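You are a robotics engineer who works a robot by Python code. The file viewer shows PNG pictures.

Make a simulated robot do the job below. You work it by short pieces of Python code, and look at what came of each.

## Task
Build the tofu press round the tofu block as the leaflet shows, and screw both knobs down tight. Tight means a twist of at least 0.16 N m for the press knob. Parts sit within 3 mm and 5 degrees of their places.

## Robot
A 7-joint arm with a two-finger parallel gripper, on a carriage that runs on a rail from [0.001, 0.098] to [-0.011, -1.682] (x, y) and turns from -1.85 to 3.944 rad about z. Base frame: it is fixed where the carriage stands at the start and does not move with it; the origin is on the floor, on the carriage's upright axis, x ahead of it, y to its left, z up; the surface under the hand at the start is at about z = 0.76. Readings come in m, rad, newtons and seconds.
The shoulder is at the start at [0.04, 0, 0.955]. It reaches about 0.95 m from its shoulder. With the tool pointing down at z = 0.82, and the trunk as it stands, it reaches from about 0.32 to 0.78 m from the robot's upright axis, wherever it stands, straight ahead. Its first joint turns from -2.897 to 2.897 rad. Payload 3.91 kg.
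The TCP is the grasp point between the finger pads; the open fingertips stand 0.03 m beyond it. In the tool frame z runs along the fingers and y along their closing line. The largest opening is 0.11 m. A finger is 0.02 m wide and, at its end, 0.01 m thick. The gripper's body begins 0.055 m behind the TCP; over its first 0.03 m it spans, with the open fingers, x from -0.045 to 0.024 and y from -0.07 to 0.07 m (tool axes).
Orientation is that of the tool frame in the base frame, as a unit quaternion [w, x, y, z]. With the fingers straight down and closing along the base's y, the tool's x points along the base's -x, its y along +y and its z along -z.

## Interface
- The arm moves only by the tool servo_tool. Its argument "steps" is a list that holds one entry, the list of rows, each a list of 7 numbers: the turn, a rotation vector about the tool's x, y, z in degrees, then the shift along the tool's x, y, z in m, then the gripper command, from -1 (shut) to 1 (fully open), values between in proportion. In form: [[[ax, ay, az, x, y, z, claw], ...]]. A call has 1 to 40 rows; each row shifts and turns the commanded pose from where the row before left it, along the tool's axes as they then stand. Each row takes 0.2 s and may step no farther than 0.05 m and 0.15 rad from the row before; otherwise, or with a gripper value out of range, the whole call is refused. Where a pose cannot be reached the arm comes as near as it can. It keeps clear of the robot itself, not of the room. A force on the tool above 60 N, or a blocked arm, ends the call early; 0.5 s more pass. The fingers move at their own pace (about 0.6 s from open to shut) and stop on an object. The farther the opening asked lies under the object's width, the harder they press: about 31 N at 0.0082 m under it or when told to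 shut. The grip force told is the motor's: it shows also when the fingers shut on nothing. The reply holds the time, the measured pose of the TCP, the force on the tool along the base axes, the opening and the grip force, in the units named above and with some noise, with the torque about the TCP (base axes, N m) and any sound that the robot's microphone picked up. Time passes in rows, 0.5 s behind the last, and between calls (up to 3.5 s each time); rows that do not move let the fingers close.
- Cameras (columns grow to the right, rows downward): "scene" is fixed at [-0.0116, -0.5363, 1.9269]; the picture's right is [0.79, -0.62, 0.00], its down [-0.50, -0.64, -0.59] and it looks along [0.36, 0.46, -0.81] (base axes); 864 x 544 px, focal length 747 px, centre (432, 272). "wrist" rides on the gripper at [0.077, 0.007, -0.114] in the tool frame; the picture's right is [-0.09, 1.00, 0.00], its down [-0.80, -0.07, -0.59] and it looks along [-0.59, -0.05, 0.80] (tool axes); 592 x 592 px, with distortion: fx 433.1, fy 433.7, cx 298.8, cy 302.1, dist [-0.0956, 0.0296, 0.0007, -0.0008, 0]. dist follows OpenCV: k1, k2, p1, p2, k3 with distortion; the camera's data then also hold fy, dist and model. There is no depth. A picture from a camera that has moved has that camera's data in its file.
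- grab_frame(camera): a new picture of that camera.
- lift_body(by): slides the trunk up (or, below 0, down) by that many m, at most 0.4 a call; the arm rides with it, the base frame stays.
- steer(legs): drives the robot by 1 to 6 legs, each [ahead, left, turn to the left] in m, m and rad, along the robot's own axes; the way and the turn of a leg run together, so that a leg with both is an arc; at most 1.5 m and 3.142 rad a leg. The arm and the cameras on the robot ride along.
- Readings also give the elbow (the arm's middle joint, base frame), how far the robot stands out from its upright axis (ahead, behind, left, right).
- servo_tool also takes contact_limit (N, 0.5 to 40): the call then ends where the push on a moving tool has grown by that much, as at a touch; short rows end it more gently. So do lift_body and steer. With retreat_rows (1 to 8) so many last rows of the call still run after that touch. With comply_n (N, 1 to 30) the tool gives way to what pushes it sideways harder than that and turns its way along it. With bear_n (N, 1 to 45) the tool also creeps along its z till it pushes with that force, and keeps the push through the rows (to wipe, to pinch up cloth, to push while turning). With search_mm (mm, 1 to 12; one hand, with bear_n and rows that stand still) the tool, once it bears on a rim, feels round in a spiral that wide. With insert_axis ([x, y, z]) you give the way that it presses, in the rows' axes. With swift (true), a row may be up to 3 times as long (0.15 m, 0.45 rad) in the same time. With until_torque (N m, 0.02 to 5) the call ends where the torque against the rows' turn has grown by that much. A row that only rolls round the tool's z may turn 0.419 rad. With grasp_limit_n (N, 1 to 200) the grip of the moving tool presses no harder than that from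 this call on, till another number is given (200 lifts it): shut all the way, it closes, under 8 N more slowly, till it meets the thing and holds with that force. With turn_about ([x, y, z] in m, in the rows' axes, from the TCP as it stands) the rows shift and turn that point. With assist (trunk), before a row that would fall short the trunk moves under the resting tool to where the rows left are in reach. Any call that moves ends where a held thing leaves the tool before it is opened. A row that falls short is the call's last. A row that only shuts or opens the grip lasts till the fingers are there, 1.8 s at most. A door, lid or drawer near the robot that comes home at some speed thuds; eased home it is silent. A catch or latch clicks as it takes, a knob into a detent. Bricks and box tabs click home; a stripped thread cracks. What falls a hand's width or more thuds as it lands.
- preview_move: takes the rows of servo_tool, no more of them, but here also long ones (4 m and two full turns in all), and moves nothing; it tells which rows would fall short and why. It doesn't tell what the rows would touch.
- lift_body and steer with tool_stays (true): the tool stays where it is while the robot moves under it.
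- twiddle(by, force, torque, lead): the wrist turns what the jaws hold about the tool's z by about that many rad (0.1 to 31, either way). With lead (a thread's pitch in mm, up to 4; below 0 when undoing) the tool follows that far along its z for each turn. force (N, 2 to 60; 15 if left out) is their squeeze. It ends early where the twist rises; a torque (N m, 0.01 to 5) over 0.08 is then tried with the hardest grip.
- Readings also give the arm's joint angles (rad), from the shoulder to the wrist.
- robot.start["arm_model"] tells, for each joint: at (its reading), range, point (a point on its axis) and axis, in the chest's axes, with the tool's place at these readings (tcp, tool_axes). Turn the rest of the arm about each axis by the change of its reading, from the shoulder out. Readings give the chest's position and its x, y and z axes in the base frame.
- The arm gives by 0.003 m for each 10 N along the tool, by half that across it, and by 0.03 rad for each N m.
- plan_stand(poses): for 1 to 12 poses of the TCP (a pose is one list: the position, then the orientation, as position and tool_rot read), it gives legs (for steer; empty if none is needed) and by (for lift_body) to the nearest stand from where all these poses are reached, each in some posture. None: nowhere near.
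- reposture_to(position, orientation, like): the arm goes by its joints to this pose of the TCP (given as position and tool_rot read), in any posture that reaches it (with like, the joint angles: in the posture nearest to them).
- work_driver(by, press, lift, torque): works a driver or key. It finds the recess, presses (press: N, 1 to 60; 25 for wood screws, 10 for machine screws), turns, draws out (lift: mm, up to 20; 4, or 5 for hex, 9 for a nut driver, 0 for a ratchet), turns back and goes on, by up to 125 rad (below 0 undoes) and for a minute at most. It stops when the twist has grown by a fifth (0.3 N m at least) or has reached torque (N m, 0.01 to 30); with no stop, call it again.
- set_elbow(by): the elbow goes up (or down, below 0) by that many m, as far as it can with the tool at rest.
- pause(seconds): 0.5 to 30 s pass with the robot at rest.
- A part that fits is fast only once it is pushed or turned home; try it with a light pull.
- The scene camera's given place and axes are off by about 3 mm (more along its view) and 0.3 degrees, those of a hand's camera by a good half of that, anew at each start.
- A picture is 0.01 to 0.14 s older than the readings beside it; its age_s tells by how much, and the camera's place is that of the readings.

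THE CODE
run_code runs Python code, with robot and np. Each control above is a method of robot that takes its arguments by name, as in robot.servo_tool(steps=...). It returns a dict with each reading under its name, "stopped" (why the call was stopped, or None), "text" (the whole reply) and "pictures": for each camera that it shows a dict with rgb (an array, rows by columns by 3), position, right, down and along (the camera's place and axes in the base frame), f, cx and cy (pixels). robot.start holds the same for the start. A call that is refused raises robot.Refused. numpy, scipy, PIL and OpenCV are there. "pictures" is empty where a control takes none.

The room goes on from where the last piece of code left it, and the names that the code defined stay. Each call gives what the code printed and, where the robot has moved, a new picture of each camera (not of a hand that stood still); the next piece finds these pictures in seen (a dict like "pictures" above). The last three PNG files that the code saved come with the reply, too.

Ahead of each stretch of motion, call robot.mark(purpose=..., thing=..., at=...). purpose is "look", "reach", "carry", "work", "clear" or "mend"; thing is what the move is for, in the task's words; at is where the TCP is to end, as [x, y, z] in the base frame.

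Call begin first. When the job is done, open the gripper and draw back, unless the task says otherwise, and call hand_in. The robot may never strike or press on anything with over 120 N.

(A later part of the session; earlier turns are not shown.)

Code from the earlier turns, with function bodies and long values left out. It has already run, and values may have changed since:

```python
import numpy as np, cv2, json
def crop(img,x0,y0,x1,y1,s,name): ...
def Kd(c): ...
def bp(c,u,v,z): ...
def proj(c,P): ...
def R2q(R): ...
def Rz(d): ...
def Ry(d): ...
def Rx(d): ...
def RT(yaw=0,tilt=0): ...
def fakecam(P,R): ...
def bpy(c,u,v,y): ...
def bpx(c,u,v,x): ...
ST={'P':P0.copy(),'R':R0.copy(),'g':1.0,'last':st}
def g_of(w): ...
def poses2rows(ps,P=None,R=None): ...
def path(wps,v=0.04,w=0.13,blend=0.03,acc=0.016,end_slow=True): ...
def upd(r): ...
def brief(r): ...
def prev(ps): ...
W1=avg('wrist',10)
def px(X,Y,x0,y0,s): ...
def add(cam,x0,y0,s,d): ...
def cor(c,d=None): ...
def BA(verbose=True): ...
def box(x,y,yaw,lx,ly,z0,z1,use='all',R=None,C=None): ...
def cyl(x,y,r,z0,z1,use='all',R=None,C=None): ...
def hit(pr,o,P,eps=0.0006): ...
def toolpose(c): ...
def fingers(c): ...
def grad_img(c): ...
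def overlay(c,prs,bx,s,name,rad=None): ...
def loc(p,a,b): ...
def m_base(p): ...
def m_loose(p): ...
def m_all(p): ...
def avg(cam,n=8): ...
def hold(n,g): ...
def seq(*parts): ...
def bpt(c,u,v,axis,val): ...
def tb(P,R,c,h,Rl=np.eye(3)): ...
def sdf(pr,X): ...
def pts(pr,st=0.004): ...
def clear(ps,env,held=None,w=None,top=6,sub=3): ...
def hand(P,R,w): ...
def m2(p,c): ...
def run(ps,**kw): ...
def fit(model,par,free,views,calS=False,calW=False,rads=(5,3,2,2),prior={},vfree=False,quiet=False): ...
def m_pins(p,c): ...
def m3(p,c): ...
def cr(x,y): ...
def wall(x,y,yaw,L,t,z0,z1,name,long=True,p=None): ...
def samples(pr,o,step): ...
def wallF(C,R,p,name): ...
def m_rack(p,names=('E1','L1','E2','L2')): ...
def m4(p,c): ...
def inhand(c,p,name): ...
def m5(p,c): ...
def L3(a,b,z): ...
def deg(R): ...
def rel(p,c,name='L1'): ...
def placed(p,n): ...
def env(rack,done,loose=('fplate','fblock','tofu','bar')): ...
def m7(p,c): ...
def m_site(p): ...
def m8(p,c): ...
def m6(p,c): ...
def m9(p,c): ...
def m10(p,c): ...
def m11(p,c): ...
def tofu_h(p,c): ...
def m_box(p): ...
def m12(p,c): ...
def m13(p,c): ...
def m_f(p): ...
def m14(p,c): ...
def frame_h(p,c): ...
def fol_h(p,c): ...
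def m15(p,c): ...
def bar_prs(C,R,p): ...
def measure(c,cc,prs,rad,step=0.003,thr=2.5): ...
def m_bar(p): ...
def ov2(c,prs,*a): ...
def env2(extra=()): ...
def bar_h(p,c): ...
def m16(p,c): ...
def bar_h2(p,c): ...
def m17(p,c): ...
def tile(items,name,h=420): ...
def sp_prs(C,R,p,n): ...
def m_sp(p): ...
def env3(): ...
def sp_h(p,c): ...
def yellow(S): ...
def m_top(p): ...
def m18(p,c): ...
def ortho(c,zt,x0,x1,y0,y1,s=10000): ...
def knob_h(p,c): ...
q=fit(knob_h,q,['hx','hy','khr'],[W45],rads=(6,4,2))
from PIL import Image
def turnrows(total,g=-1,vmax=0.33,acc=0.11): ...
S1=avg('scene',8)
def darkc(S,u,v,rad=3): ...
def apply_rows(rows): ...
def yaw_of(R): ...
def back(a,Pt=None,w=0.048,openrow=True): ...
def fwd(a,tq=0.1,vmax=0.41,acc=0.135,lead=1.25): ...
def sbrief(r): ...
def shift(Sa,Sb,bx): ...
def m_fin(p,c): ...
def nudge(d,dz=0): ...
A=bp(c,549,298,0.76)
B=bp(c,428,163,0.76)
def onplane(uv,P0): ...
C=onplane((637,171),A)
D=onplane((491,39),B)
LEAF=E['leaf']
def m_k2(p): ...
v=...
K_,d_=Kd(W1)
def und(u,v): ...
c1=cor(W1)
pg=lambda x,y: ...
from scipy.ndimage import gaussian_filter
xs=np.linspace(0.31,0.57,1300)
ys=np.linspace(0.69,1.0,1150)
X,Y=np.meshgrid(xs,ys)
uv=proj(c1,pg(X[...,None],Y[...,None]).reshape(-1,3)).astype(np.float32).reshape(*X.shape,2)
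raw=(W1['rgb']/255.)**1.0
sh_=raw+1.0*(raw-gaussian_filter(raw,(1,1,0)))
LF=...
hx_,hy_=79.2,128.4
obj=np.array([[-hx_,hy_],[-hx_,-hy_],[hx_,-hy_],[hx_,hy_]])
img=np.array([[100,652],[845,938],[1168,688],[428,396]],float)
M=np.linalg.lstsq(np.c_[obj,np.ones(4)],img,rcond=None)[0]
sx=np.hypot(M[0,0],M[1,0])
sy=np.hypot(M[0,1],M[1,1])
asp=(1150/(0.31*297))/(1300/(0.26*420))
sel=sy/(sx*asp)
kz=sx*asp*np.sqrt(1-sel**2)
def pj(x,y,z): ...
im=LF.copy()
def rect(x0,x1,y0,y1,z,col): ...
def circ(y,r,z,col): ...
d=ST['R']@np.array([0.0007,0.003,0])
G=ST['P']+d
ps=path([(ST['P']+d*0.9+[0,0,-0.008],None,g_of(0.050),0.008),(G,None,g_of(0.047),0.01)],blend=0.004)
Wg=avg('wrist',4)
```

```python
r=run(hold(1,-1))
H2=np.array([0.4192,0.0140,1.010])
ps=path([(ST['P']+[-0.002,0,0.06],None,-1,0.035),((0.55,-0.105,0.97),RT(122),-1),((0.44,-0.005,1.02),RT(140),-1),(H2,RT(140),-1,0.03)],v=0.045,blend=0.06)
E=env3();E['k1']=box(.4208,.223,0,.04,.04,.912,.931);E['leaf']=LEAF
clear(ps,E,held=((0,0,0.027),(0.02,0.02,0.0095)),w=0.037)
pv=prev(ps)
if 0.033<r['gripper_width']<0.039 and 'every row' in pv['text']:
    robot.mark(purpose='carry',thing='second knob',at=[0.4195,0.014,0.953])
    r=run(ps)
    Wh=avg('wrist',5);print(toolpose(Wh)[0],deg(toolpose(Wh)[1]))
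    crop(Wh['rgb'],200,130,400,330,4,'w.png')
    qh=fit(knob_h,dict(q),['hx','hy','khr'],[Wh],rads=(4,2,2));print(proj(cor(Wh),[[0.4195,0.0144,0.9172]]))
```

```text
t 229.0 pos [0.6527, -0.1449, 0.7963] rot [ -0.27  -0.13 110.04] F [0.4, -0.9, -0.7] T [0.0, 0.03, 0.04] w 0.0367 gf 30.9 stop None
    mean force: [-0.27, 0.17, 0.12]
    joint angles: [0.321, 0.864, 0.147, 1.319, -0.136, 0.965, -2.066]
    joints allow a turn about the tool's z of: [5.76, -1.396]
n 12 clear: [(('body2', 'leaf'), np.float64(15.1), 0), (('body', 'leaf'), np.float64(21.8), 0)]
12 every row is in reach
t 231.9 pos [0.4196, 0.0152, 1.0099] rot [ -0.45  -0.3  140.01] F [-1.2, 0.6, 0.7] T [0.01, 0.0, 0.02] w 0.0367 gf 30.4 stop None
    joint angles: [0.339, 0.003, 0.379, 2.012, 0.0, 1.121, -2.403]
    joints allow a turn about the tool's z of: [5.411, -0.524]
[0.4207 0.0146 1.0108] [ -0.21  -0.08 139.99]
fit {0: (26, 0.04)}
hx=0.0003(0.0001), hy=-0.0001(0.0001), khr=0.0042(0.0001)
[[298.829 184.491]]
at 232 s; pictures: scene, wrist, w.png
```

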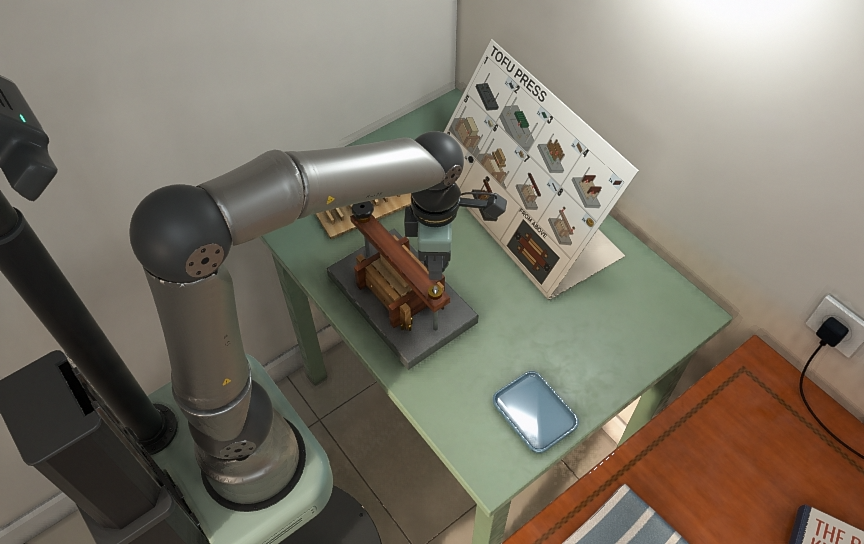

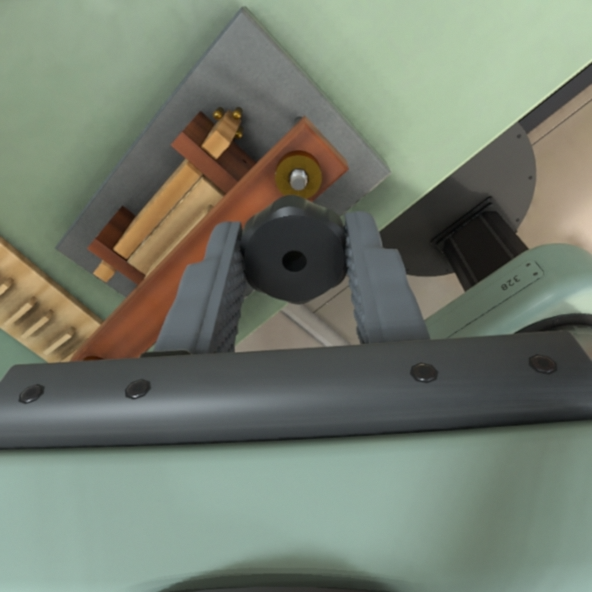

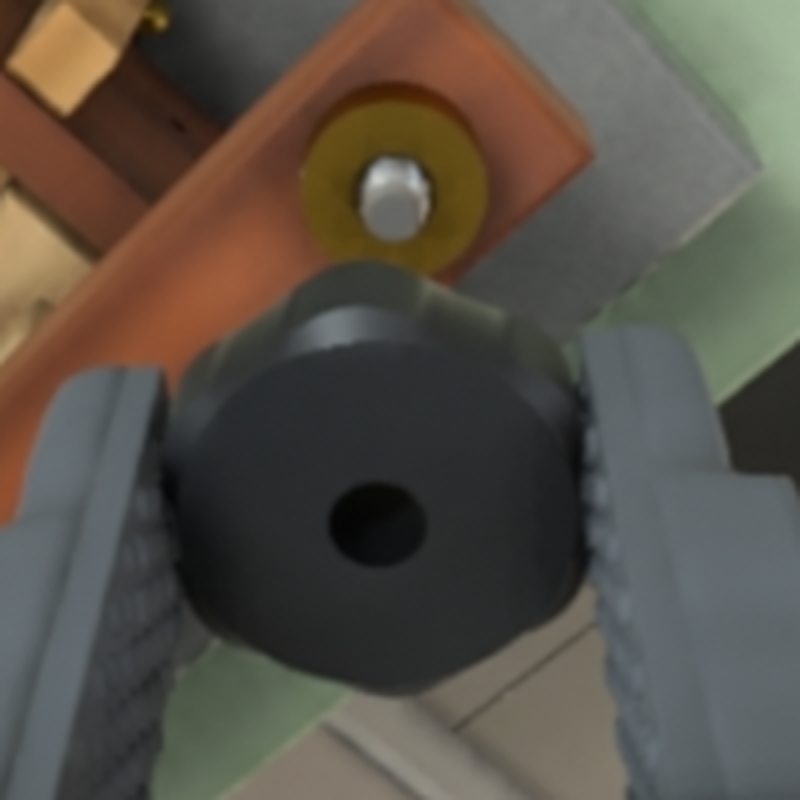

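```python
c=cor(Wh);P,R=toolpose(Wh)
T=bp(c,*px(394,213,200,130,4),0.9172);tt=R.T@(T-P);print(T,tt,R[:,2])
off=np.array([tt[0]-0.0008,tt[1]+0.0003,0]);print('shift',ST['R']@off,ST['P']+ST['R']@off)
print('washer',bp(c,*px(394.5,190,200,130,4),0.9085))
```

```text
[0.4204 0.0141 0.9172] [-0.      0.0008  0.0936] [ 0.003   0.0001 -1.    ]
shift [-0.0014 -0.0003  0.    ] [0.4178 0.0137 1.01  ]
washer [0.4203 0.0142 0.9085]
at 232 s; pictures: none, as the robot has not moved
```

```python
xy=[0.4184,0.0137]
r=run(path([((*xy,0.958),RT(140),-1,0.025)]))
r=run([(np.array([*xy,z]),RT(140),-1) for z in (0.956,0.954,0.9525,0.951,0.9495,0.948,0.9465)],contact_limit=3)
print(ST['P'])
Wc=avg('wrist',5);print(toolpose(Wc)[0],deg(toolpose(Wc)[1]))
crop(Wc['rgb'],180,120,420,340,4,'w.png')
Sc=avg('scene',4);crop(Sc['rgb'],395,240,475,320,10,'s.png')
```

```text
t 233.1 pos [0.4205, 0.0139, 0.9587] rot [ -0.45  -0.3  139.87] F [0.4, 0.0, 0.2] T [-0.01, 0.03, 0.0] w 0.0367 gf 31.3 stop None
    joint angles: [0.328, 0.061, 0.377, 2.105, -0.026, 0.972, -2.379]
    joints allow a turn about the tool's z of: [5.411, -0.524]
t 234.5 pos [0.42, 0.0145, 0.955] rot [ -0.3   -0.3  139.87] F [-1.7, 1.8, -0.7] T [0.01, 0.04, 0.0] w 0.0371 gf 31.0 stop stopped in row 5: the force on the tool changed by as much as was asked; the commanded pose now lies on the row's line, as far along as the tool got
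    joint angles: [0.326, 0.068, 0.377, 2.112, -0.028, 0.962, -2.375]
    joints allow a turn about the tool's z of: [5.411, -0.524]
    stopped in row 5: the force on the tool changed by as much as was asked; the commanded pose now lies on the row's line, as far along as the tool got
[0.4184 0.0137 0.954 ]
[0.4201 0.0124 0.9552] [ -0.29  -0.14 139.92]
at 234 s; pictures: scene, wrist, w.png, s.png
```

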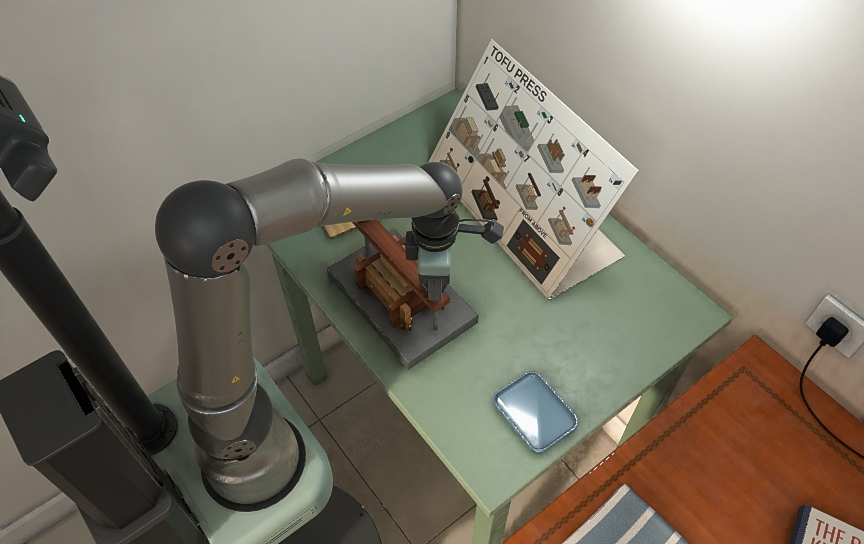

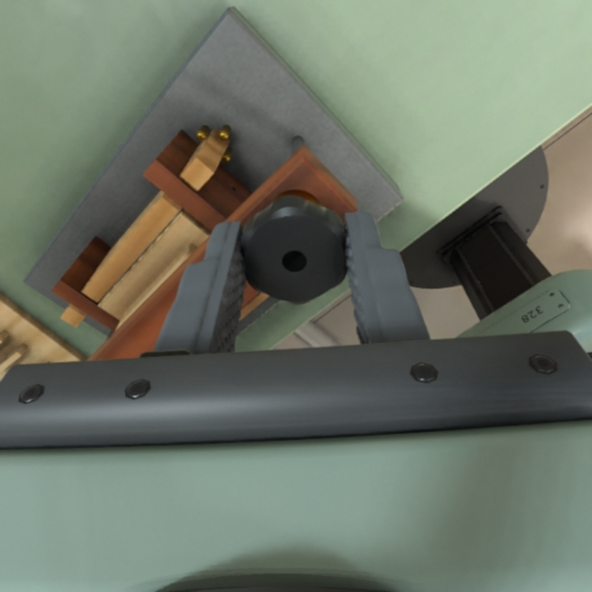

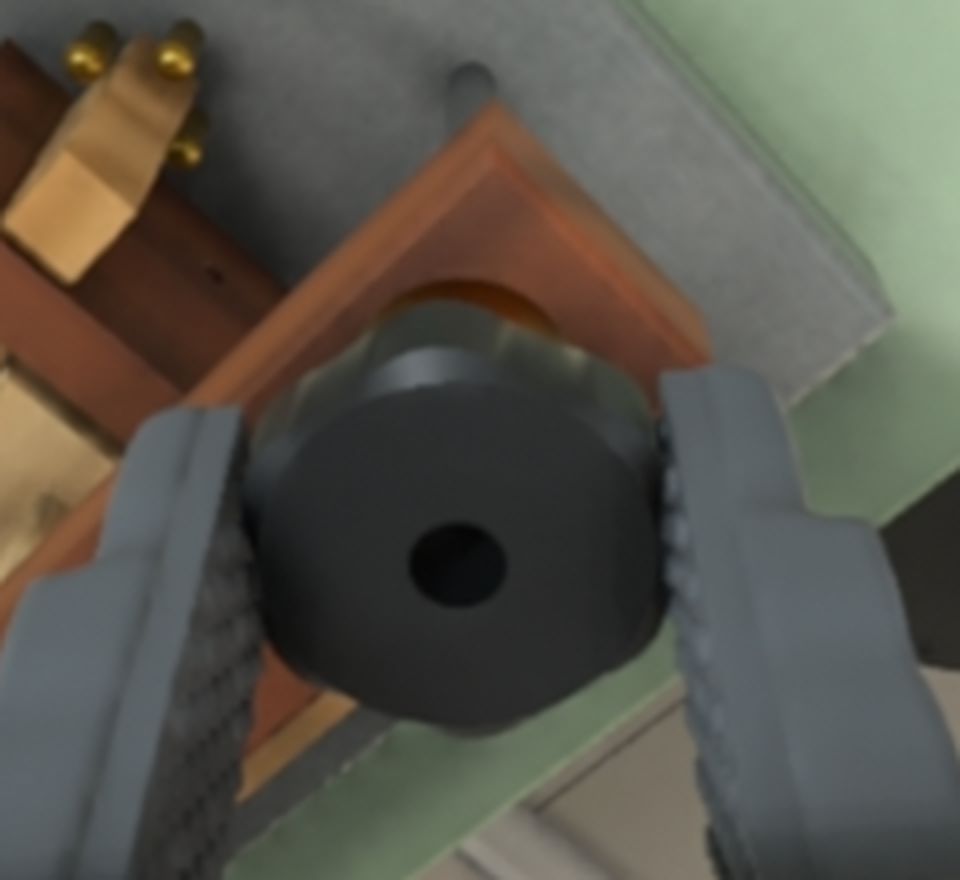

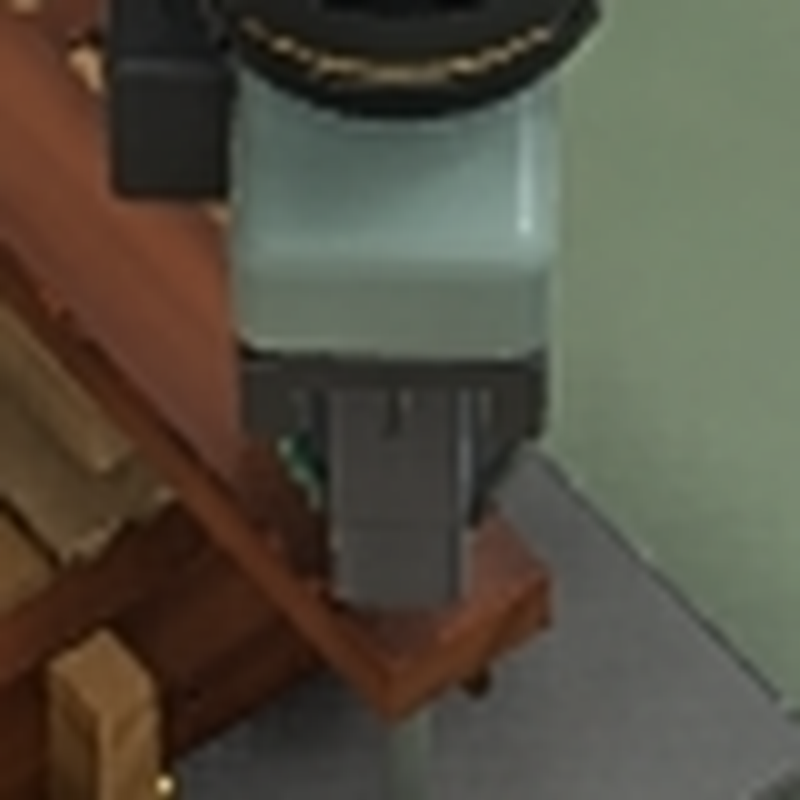

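```python
robot.mark(purpose='work',thing='second knob',at=[0.418,0.014,0.948])
rows=[[0,0,0,-0.0006,0,0,-1]]+turnrows(5.15,-1,0.36,0.12)
P1,R1=apply_rows(rows);P1=P1+ST['R']@[-0.0003,0,0]-R1@[-0.0003,0,0]
r=robot.servo_tool(steps=[rows],bear_n=4,turn_about=[-0.0003,0,0.036],until_torque=0.12);upd(r);brief(r)
if not r['stopped']:
    ST['P'],ST['R']=np.r_[P1[:2],0.9515],R1
    F=np.array(r['contact_force']);d=np.clip(F[:2]*0.00022,-0.0015,0.0015)
    ps=[(ST['P']+[*(d*.6),0.0015],ST['R'],-1),(ST['P']+[*d,0.003],ST['R'],-1)];ps+=[ps[-1]]*2
    r=run(ps);print(ST['P'])
Wd=avg('wrist',4);crop(Wd['rgb'],180,120,420,340,4,'w.png')
Sd=avg('scene',6);crop(Sd['rgb'],395,240,475,320,10,'s.png')
```

```text
t 238.5 pos [0.4201, 0.0154, 0.9521] rot [   0.16   -0.   -155.29] F [-0.5, -0.7, 2.7] T [-0.01, 0.02, 0.01] w 0.0369 gf 31.4 stop None
    joint angles: [0.045, 0.07, 0.087, 2.114, -0.007, 0.96, 2.758]
    joints allow a turn about the tool's z of: [0.175, -5.76]
t 239.3 pos [0.4201, 0.0154, 0.9521] rot [  -0.      0.16 -155.18] F [0.0, 0.2, -2.2] T [-0.01, 0.01, -0.03] w 0.0369 gf 31.6 stop None
    mean force: [0.33, 0.05, -3.05]
    joint angles: [0.045, 0.07, 0.089, 2.114, -0.007, 0.96, 2.756]
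    joints allow a turn about the tool's z of: [0.175, -5.76]
[0.4179 0.0143 0.9545]
at 239 s; pictures: scene, wrist, w.png, s.png
```

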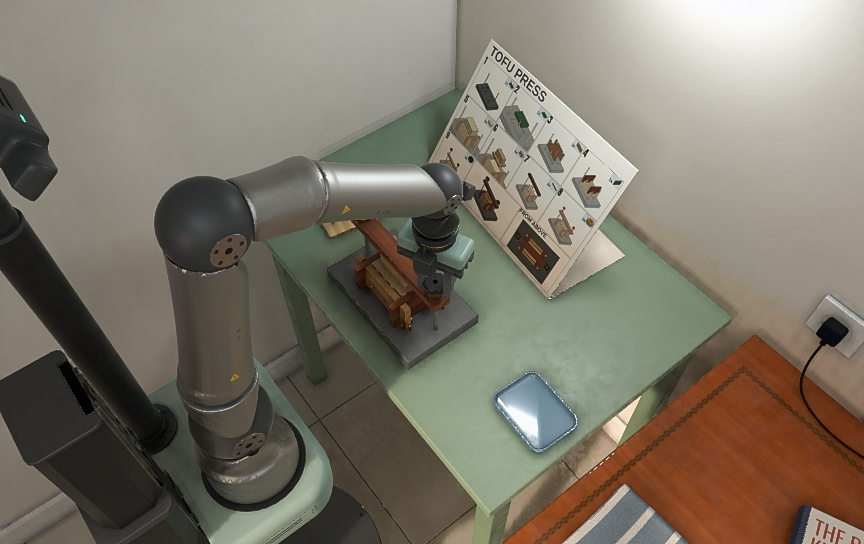

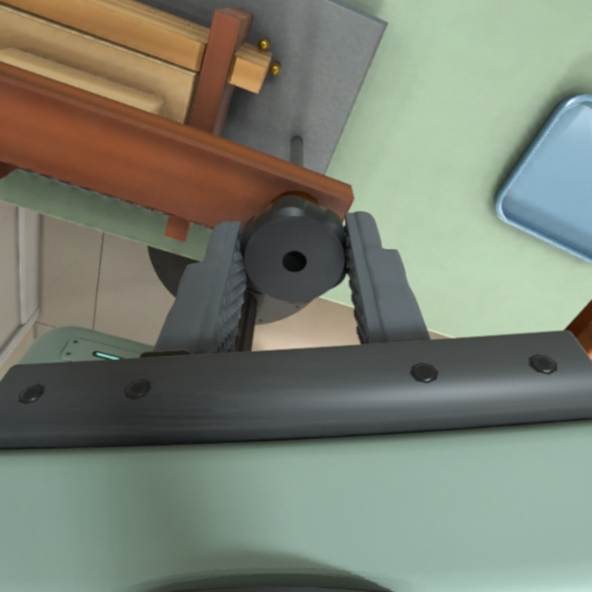

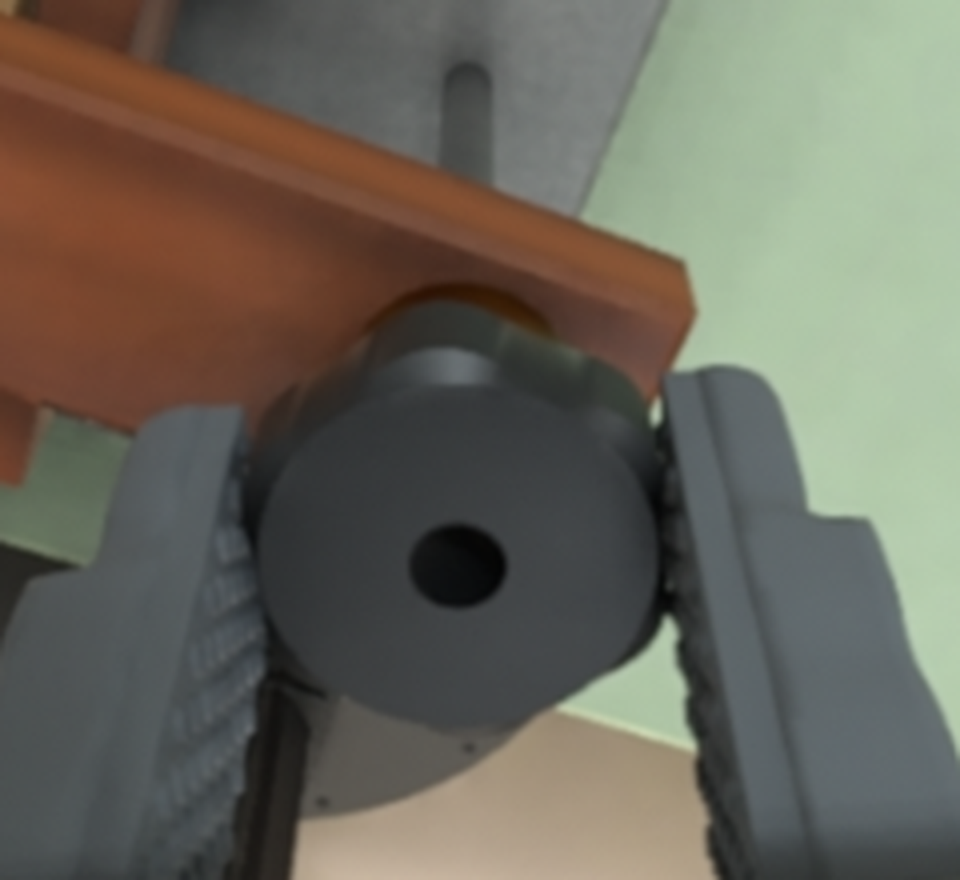

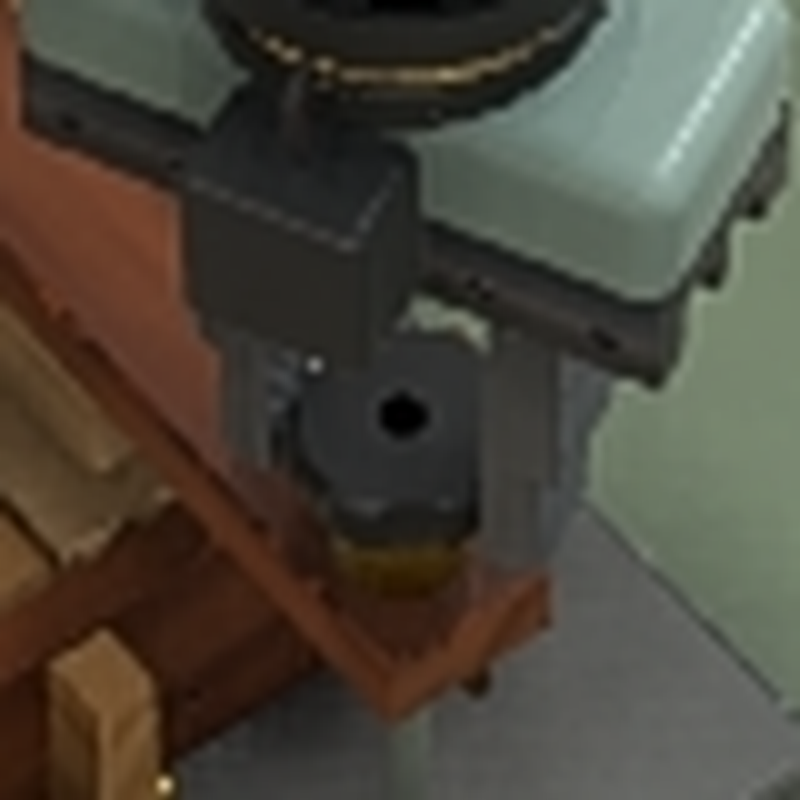

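```python
print(darkc(Sd,435,281))
ST['R']=RT(yaw_of(ST['R']))
for i in range(3):
    back(5.236,Pt=ST['P']+[0,0,-0.0013] if i==0 else None)
    r=fwd(5.236,tq=0.1)
    Se=avg('scene',4);print(darkc(Se,435,282))
    if r['stopped']: break
We=avg('wrist',4);crop(We['rgb'],180,120,420,340,4,'w.png');crop(Se['rgb'],395,240,475,320,10,'s.png')
for z in(0.928,0.930,0.932,0.934,0.936):print(z,proj(cor(Se),[[0.4195,0.0144,z]]))
```

```text
(np.float64(434.8207985143918), np.float64(281.1230269266481))
t 243.1 [0.4202, 0.0157, 0.9522] yaw 145.0 z [ 0.004 -0.001] F [0.1, 0.4, 0.2] T [0.01, -0.02, -0.04] w 0.0478 [5.411, -0.524] None []
t 247.0 [0.4209, 0.0153, 0.9503] yaw -155.0 z [-0.003  0.003] F [-0.7, 0.5, 0.6] T [0.02, 0.0, 0.02] w 0.0345 [0.175, -5.76] None []
(np.float64(434.8981408227848), np.float64(281.5120648734177))
t 250.8 [0.4211, 0.0158, 0.9503] yaw 144.8 z [ 0. -0.] F [0.9, -0.3, -0.2] T [-0.02, 0.0, 0.01] w 0.0482 [5.411, -0.524] None []
t 254.6 [0.4195, 0.015, 0.9484] yaw -155.2 z [-0.     0.002] F [-0.4, 0.3, 0.4] T [-0.02, -0.05, 0.02] w 0.0365 [0.175, -5.76] None []
(np.float64(434.91897044804574), np.float64(281.7206863679695))
t 258.5 [0.4192, 0.0154, 0.9483] yaw 145.0 z [0.001 0.004] F [-0.4, 0.1, 0.4] T [0.04, 0.02, -0.03] w 0.0478 [5.411, -0.524] None []
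t 262.3 [0.4191, 0.0146, 0.948] yaw -155.2 z [0.001 0.004] F [-1.7, 0.6, -0.8] T [-0.02, -0.01, 0.0] w 0.0365 [0.175, -5.76] None []
(np.float64(434.8623296621243), np.float64(282.1842449131977))
0.928 [[434.7863 283.5371]]
0.93 [[434.7838 282.8324]]
0.932 [[434.7814 282.1259]]
0.934 [[434.7789 281.4174]]
0.936 [[434.7765 280.7071]]
at 262 s; pictures: scene, wrist, w.png, s.png
```

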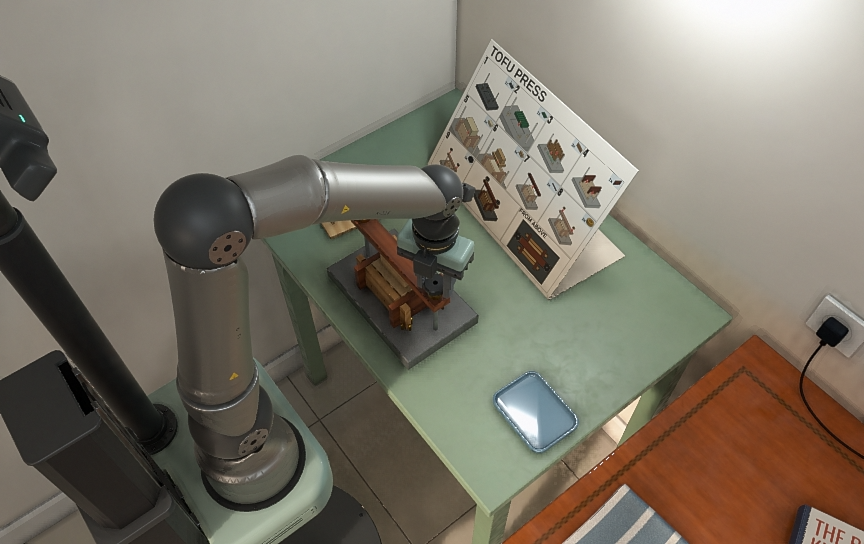

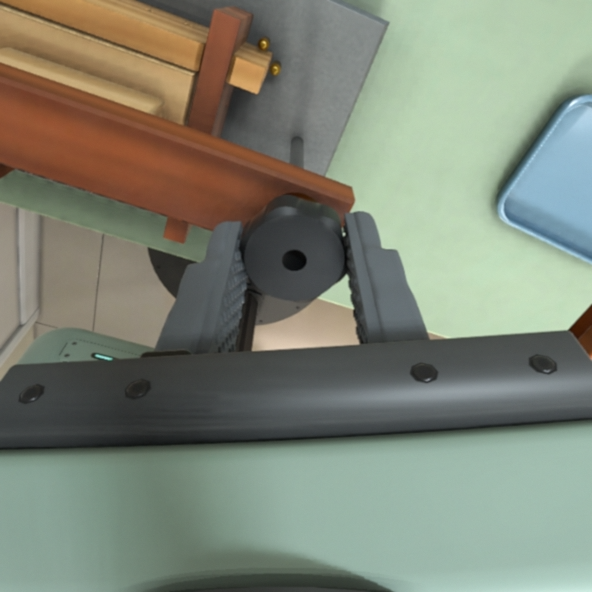

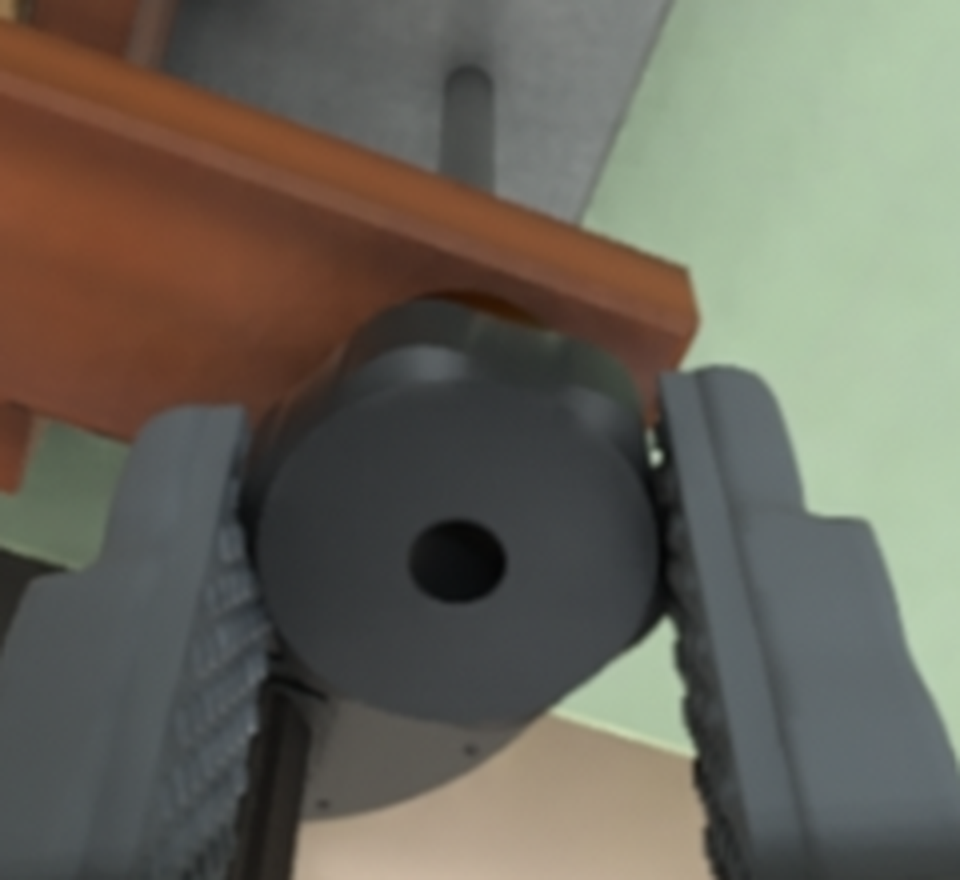

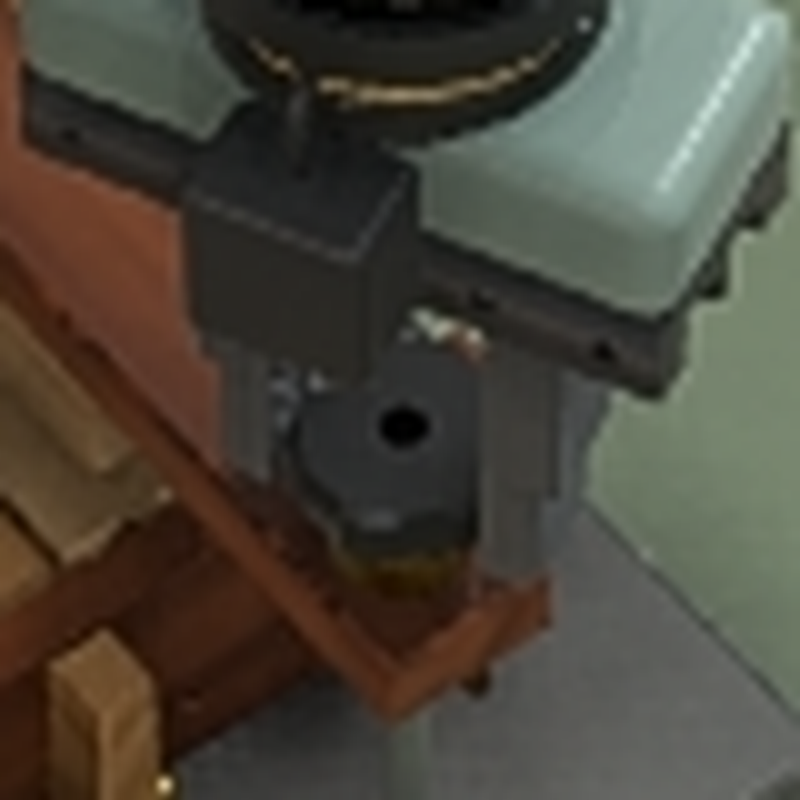

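```python
back(5.40)
r=fwd(5.40,tq=0.14,vmax=0.2,acc=0.1)
Se=avg('scene',4);print(darkc(Se,435,282))
We=avg('wrist',4);crop(We['rgb'],180,120,420,340,4,'w.png');crop(Se['rgb'],395,240,475,320,10,'s.png')
```

```text
t 266.4 [0.4194, 0.0143, 0.948] yaw 154.5 z [-0.001  0.004] F [-0.8, 0.5, 1.3] T [-0.01, 0.0, -0.03] w 0.0477 [5.585, -0.349] None []
t 272.3 [0.4195, 0.0149, 0.9475] yaw -108.2 z [-0.002 -0.001] F [-0.4, 0.6, -0.6] T [0.02, -0.01, -0.2] w 0.0344 [1.047, -4.887] stopped in row 26: the torque grew by the amount asked; the commanded pose is now the measured one []
(np.float64(434.9966011526526), np.float64(282.44554455445547))
at 272 s; pictures: scene, wrist, w.png, s.png
```

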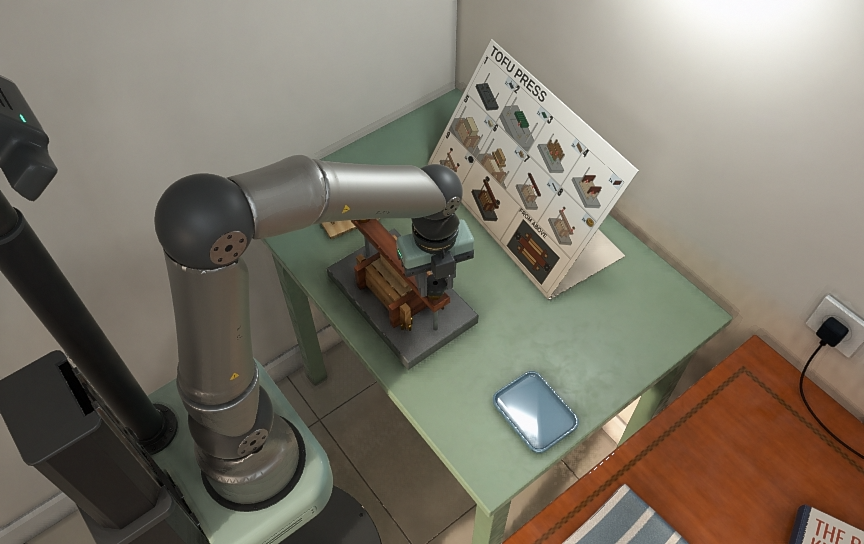

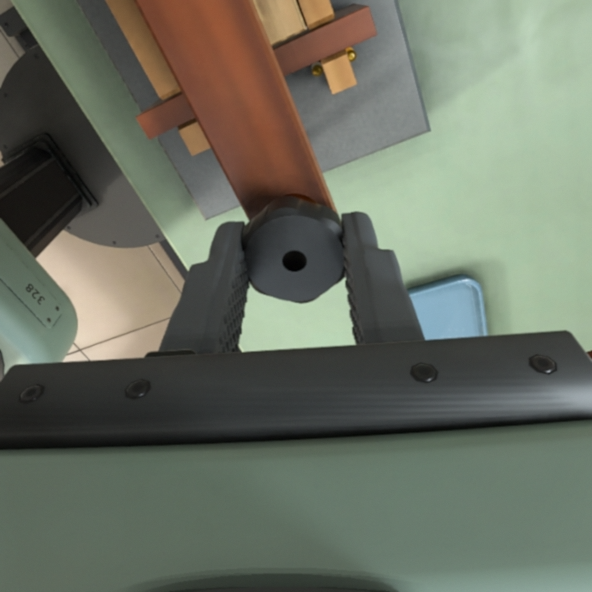

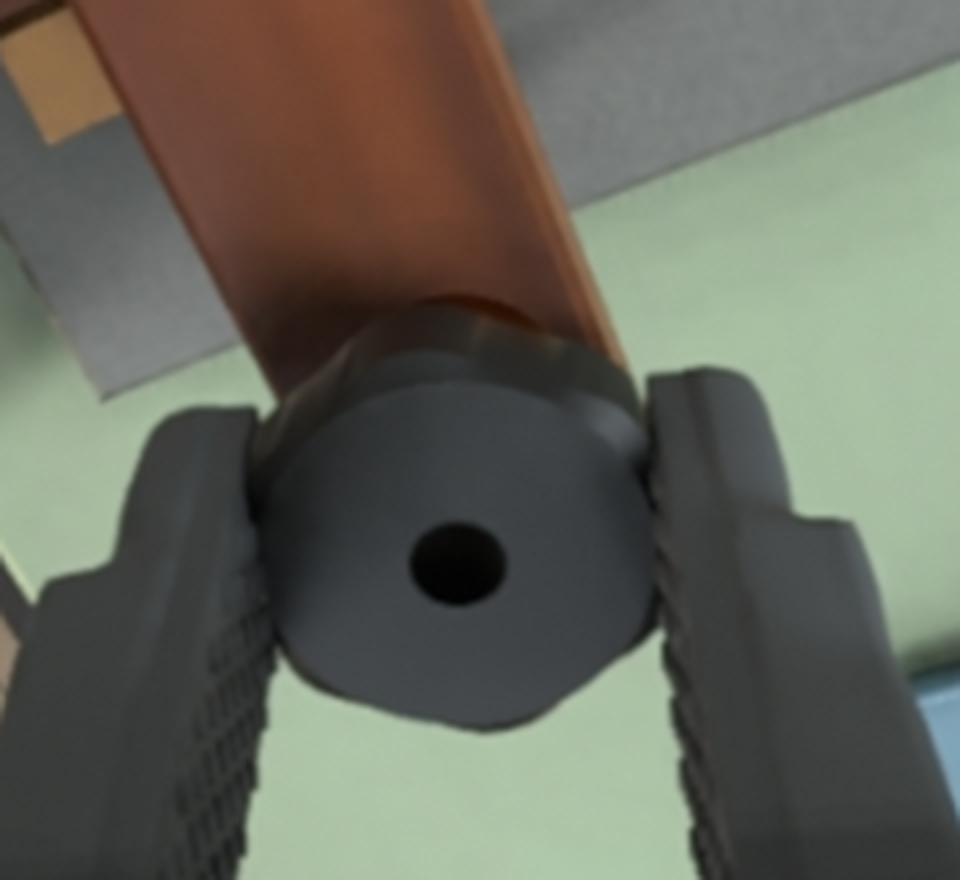

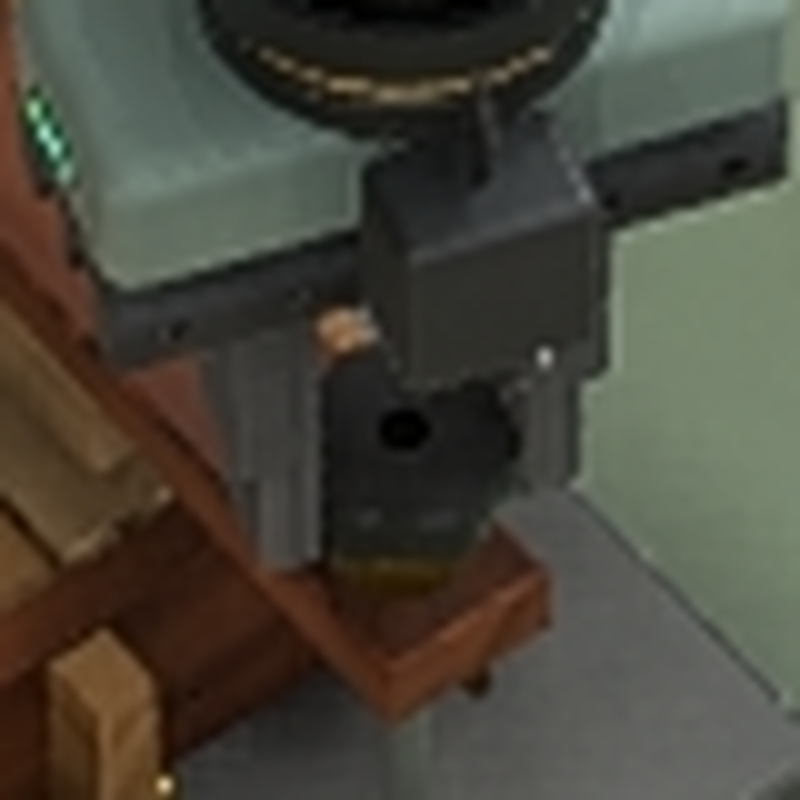

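```python
ST['R']=ST['Rm'].copy()
rows=[[0,0,d,0,0,0,-1] for d in (3.5,3,2.5)]
P1,R1=apply_rows(rows);r=robot.servo_tool(steps=[rows]);upd(r);ST['P'],ST['R']=P1,R1;sbrief(r);print(r['text'])
We2=avg('wrist',4);crop(We2['rgb'],180,120,420,340,4,'w.png')
```

```text
t 273.1 [0.4194, 0.015, 0.9485] yaw -116.0 z [-0.002 -0.001] F [-0.4, -0.1, -0.5] T [0.0, -0.02, 0.29] w 0.0344 [0.873, -5.061] None []
clock: 273.1
position: [0.4194, 0.015, 0.9485]
tool_rot: [0.0, 0.848, 0.53, -0.001]
contact_force: [-0.4, -0.1, -0.5]
ft_torque: [0.0, -0.02, 0.29]
gripper_width: 0.0344
grasp_force: 30.6
joint angles: [-0.084, 0.075, -0.045, 2.117, 0.003, 0.951, 2.061]
elbow: [0.1035, 0.0045, 1.3294]
joints allow a turn about the tool's z of: [0.873, -5.061]
trunk travel left (down, up): [-0.401, 0.189]
robot x, y, heading: [-0.0015, -0.0017, 0.001]
stands out: [0.484, 0.209, 0.309, 1.893]
chest position: [-0.0005, 0.0012, 0.9546]
chest axes: [[1.0, 0.0, 0.0], [0.0, 1.0, 0.0], [0.0, 0.0, 1.0]]
at 273 s; pictures: scene, wrist, w.png
```

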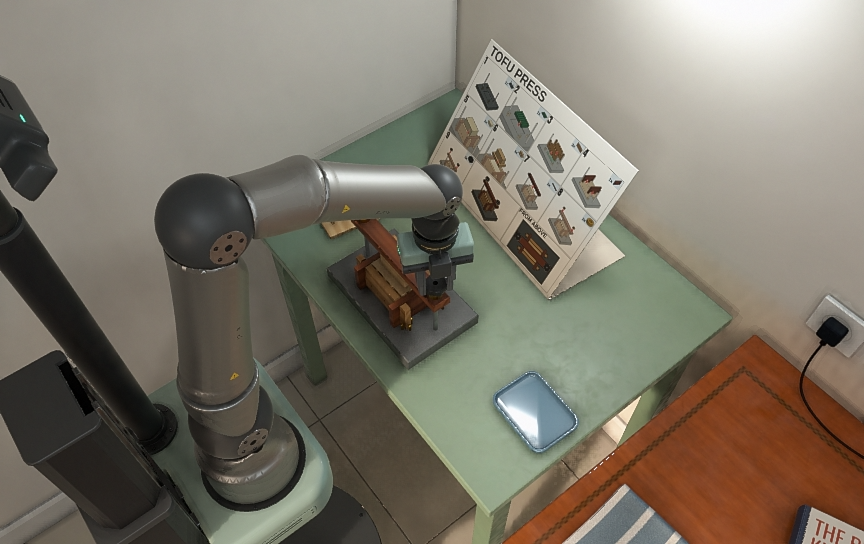

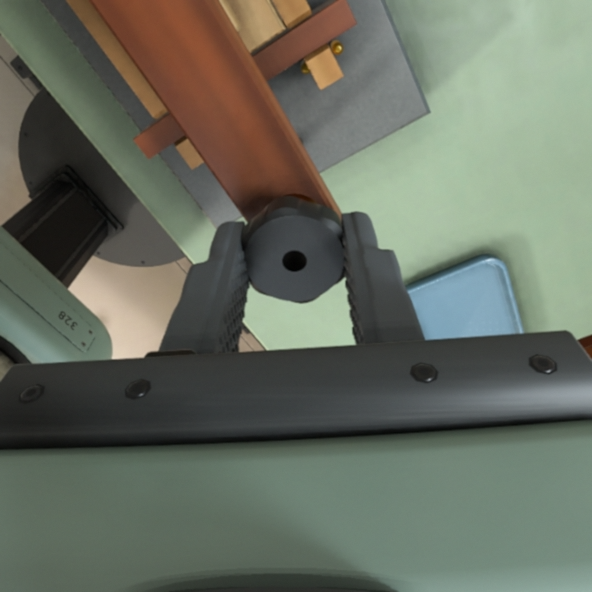

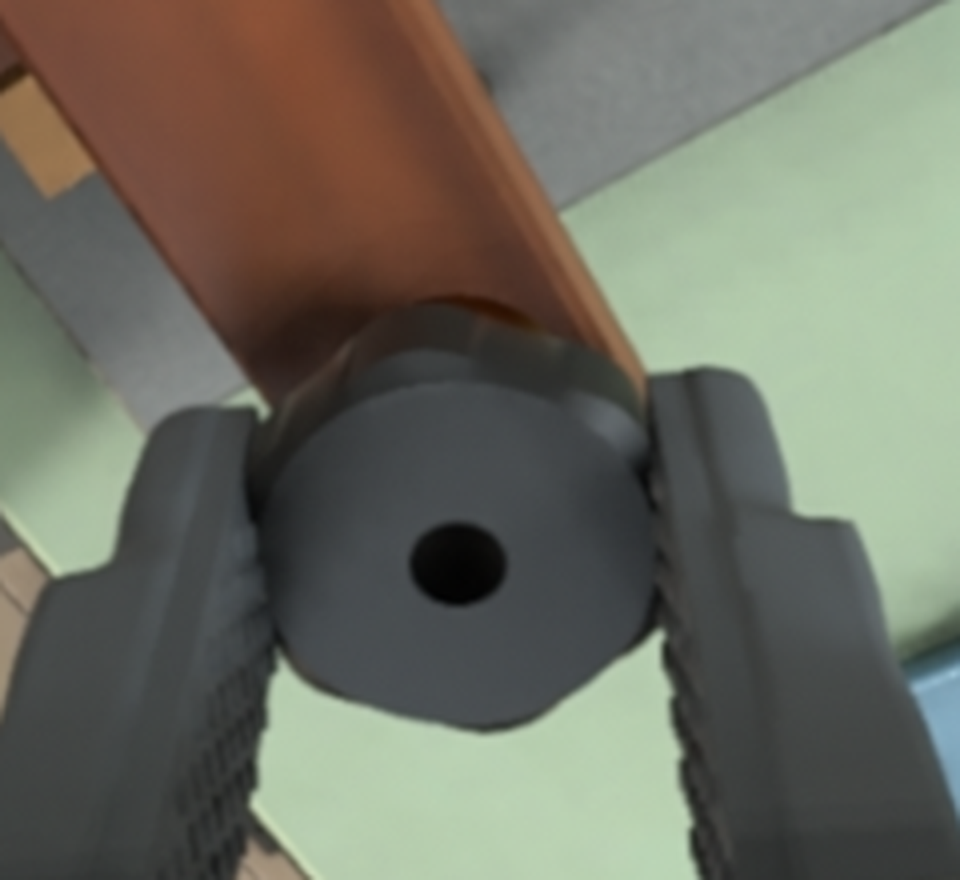

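```python
ST['P']=np.array([0.4179,0.0143,0.9475])
robot.mark(purpose='clear',thing='second knob',at=[0.418,0.014,1.10])
g60=g_of(0.06)
ps=seq(lambda:hold(1,g60),lambda:path([(ST['P']+[0,0,0.15],None,g60)],v=0.04))
r=run(ps)
Wf=avg('wrist',6);Sf=avg('scene',10)
crop(Sf['rgb'],320,180,490,375,6,'s.png')
print(darkc(Sf,362,206),darkc(Sf,435,282),shift(S1,Sf,(424,299,452,312)),shift(S1,Sf,(352,255,380,295)),shift(S1,Sf,(392,300,420,335)),shift(S1,Sf,(400,345,430,370)))
```

```text
t 275.1 pos [0.4194, 0.0155, 1.0986] rot [  -0.14   -0.14 -116.56] F [-0.3, 0.2, 0.8] T [0.0, -0.02, 0.04] w 0.0603 gf 0.1 stop None
    joint angles: [-0.084, -0.047, -0.044, 1.815, -0.003, 1.374, 2.075]
    joints allow a turn about the tool's z of: [0.873, -5.061]
(np.float64(361.8245345929425), np.float64(205.9356765768269)) (np.float64(434.8553382233089), np.float64(282.4543602281989)) [0.13 0.26 1.05] [0.01 0.03 1.  ] [0.03 0.   1.  ] [-0.    0.03  1.  ]
at 275 s; pictures: scene, wrist, s.png
```

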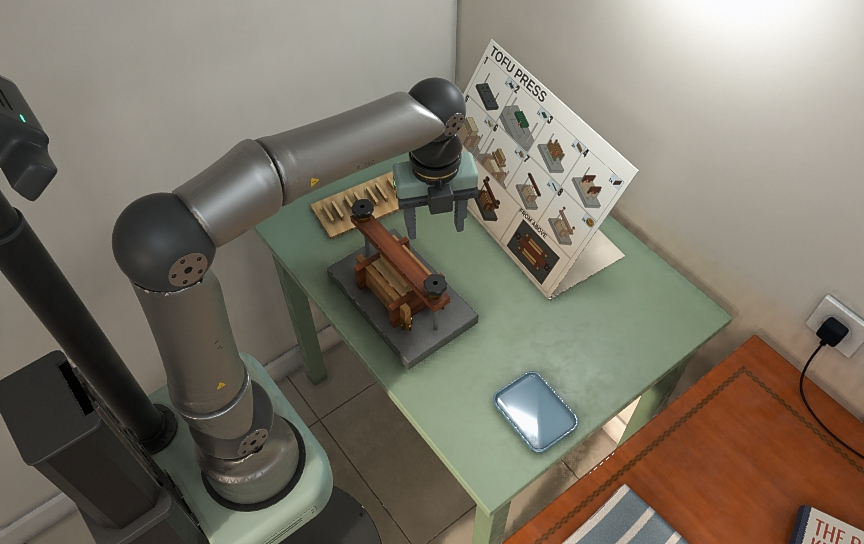

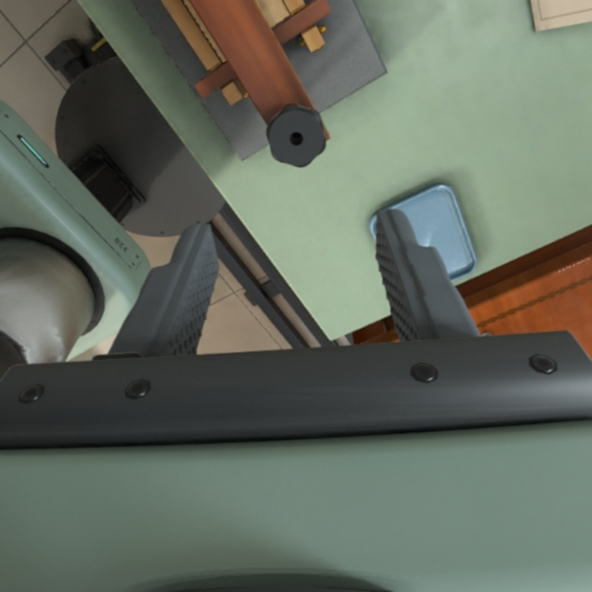

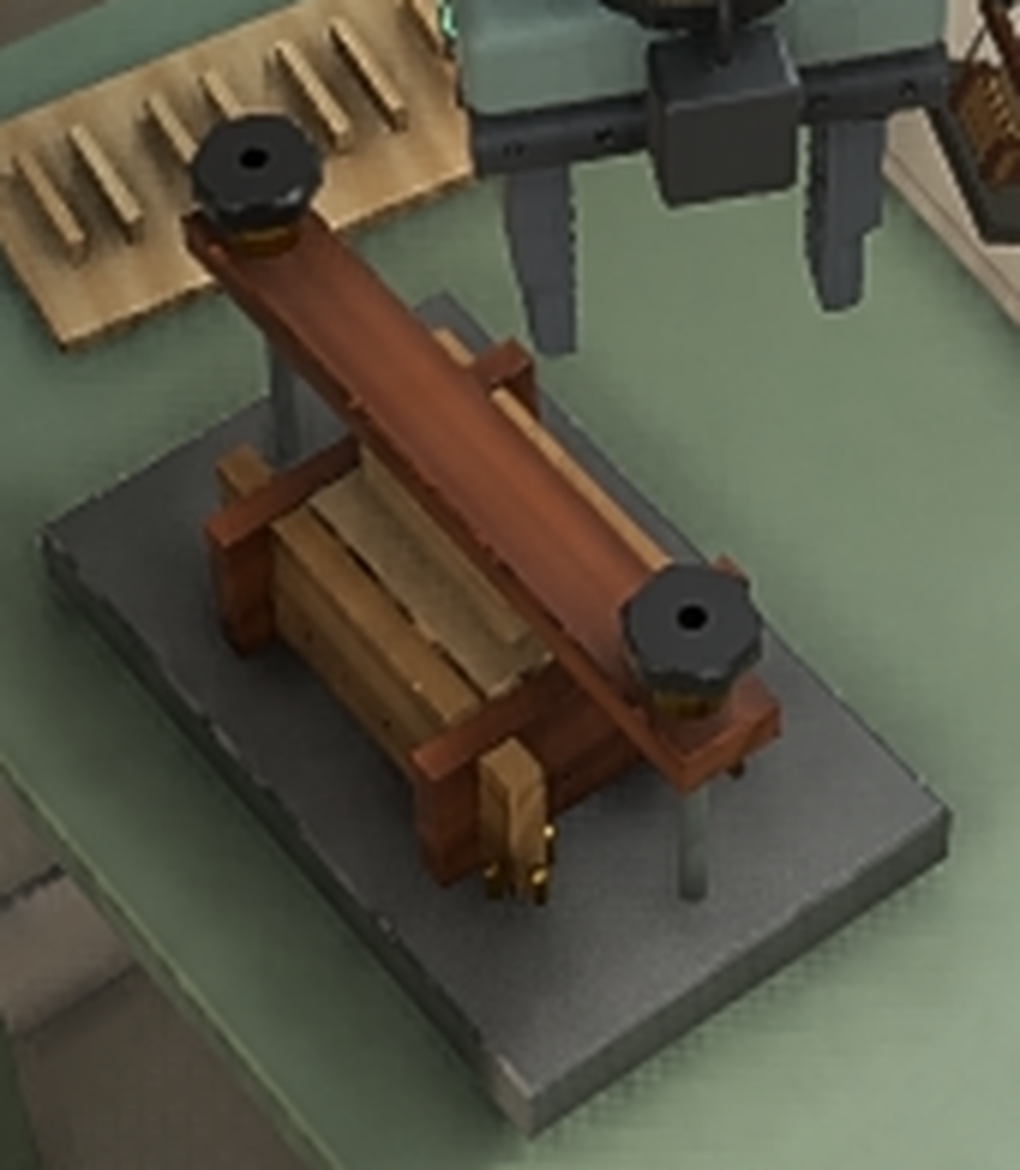

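Request:
hand_in()

```text
Handed in.
```

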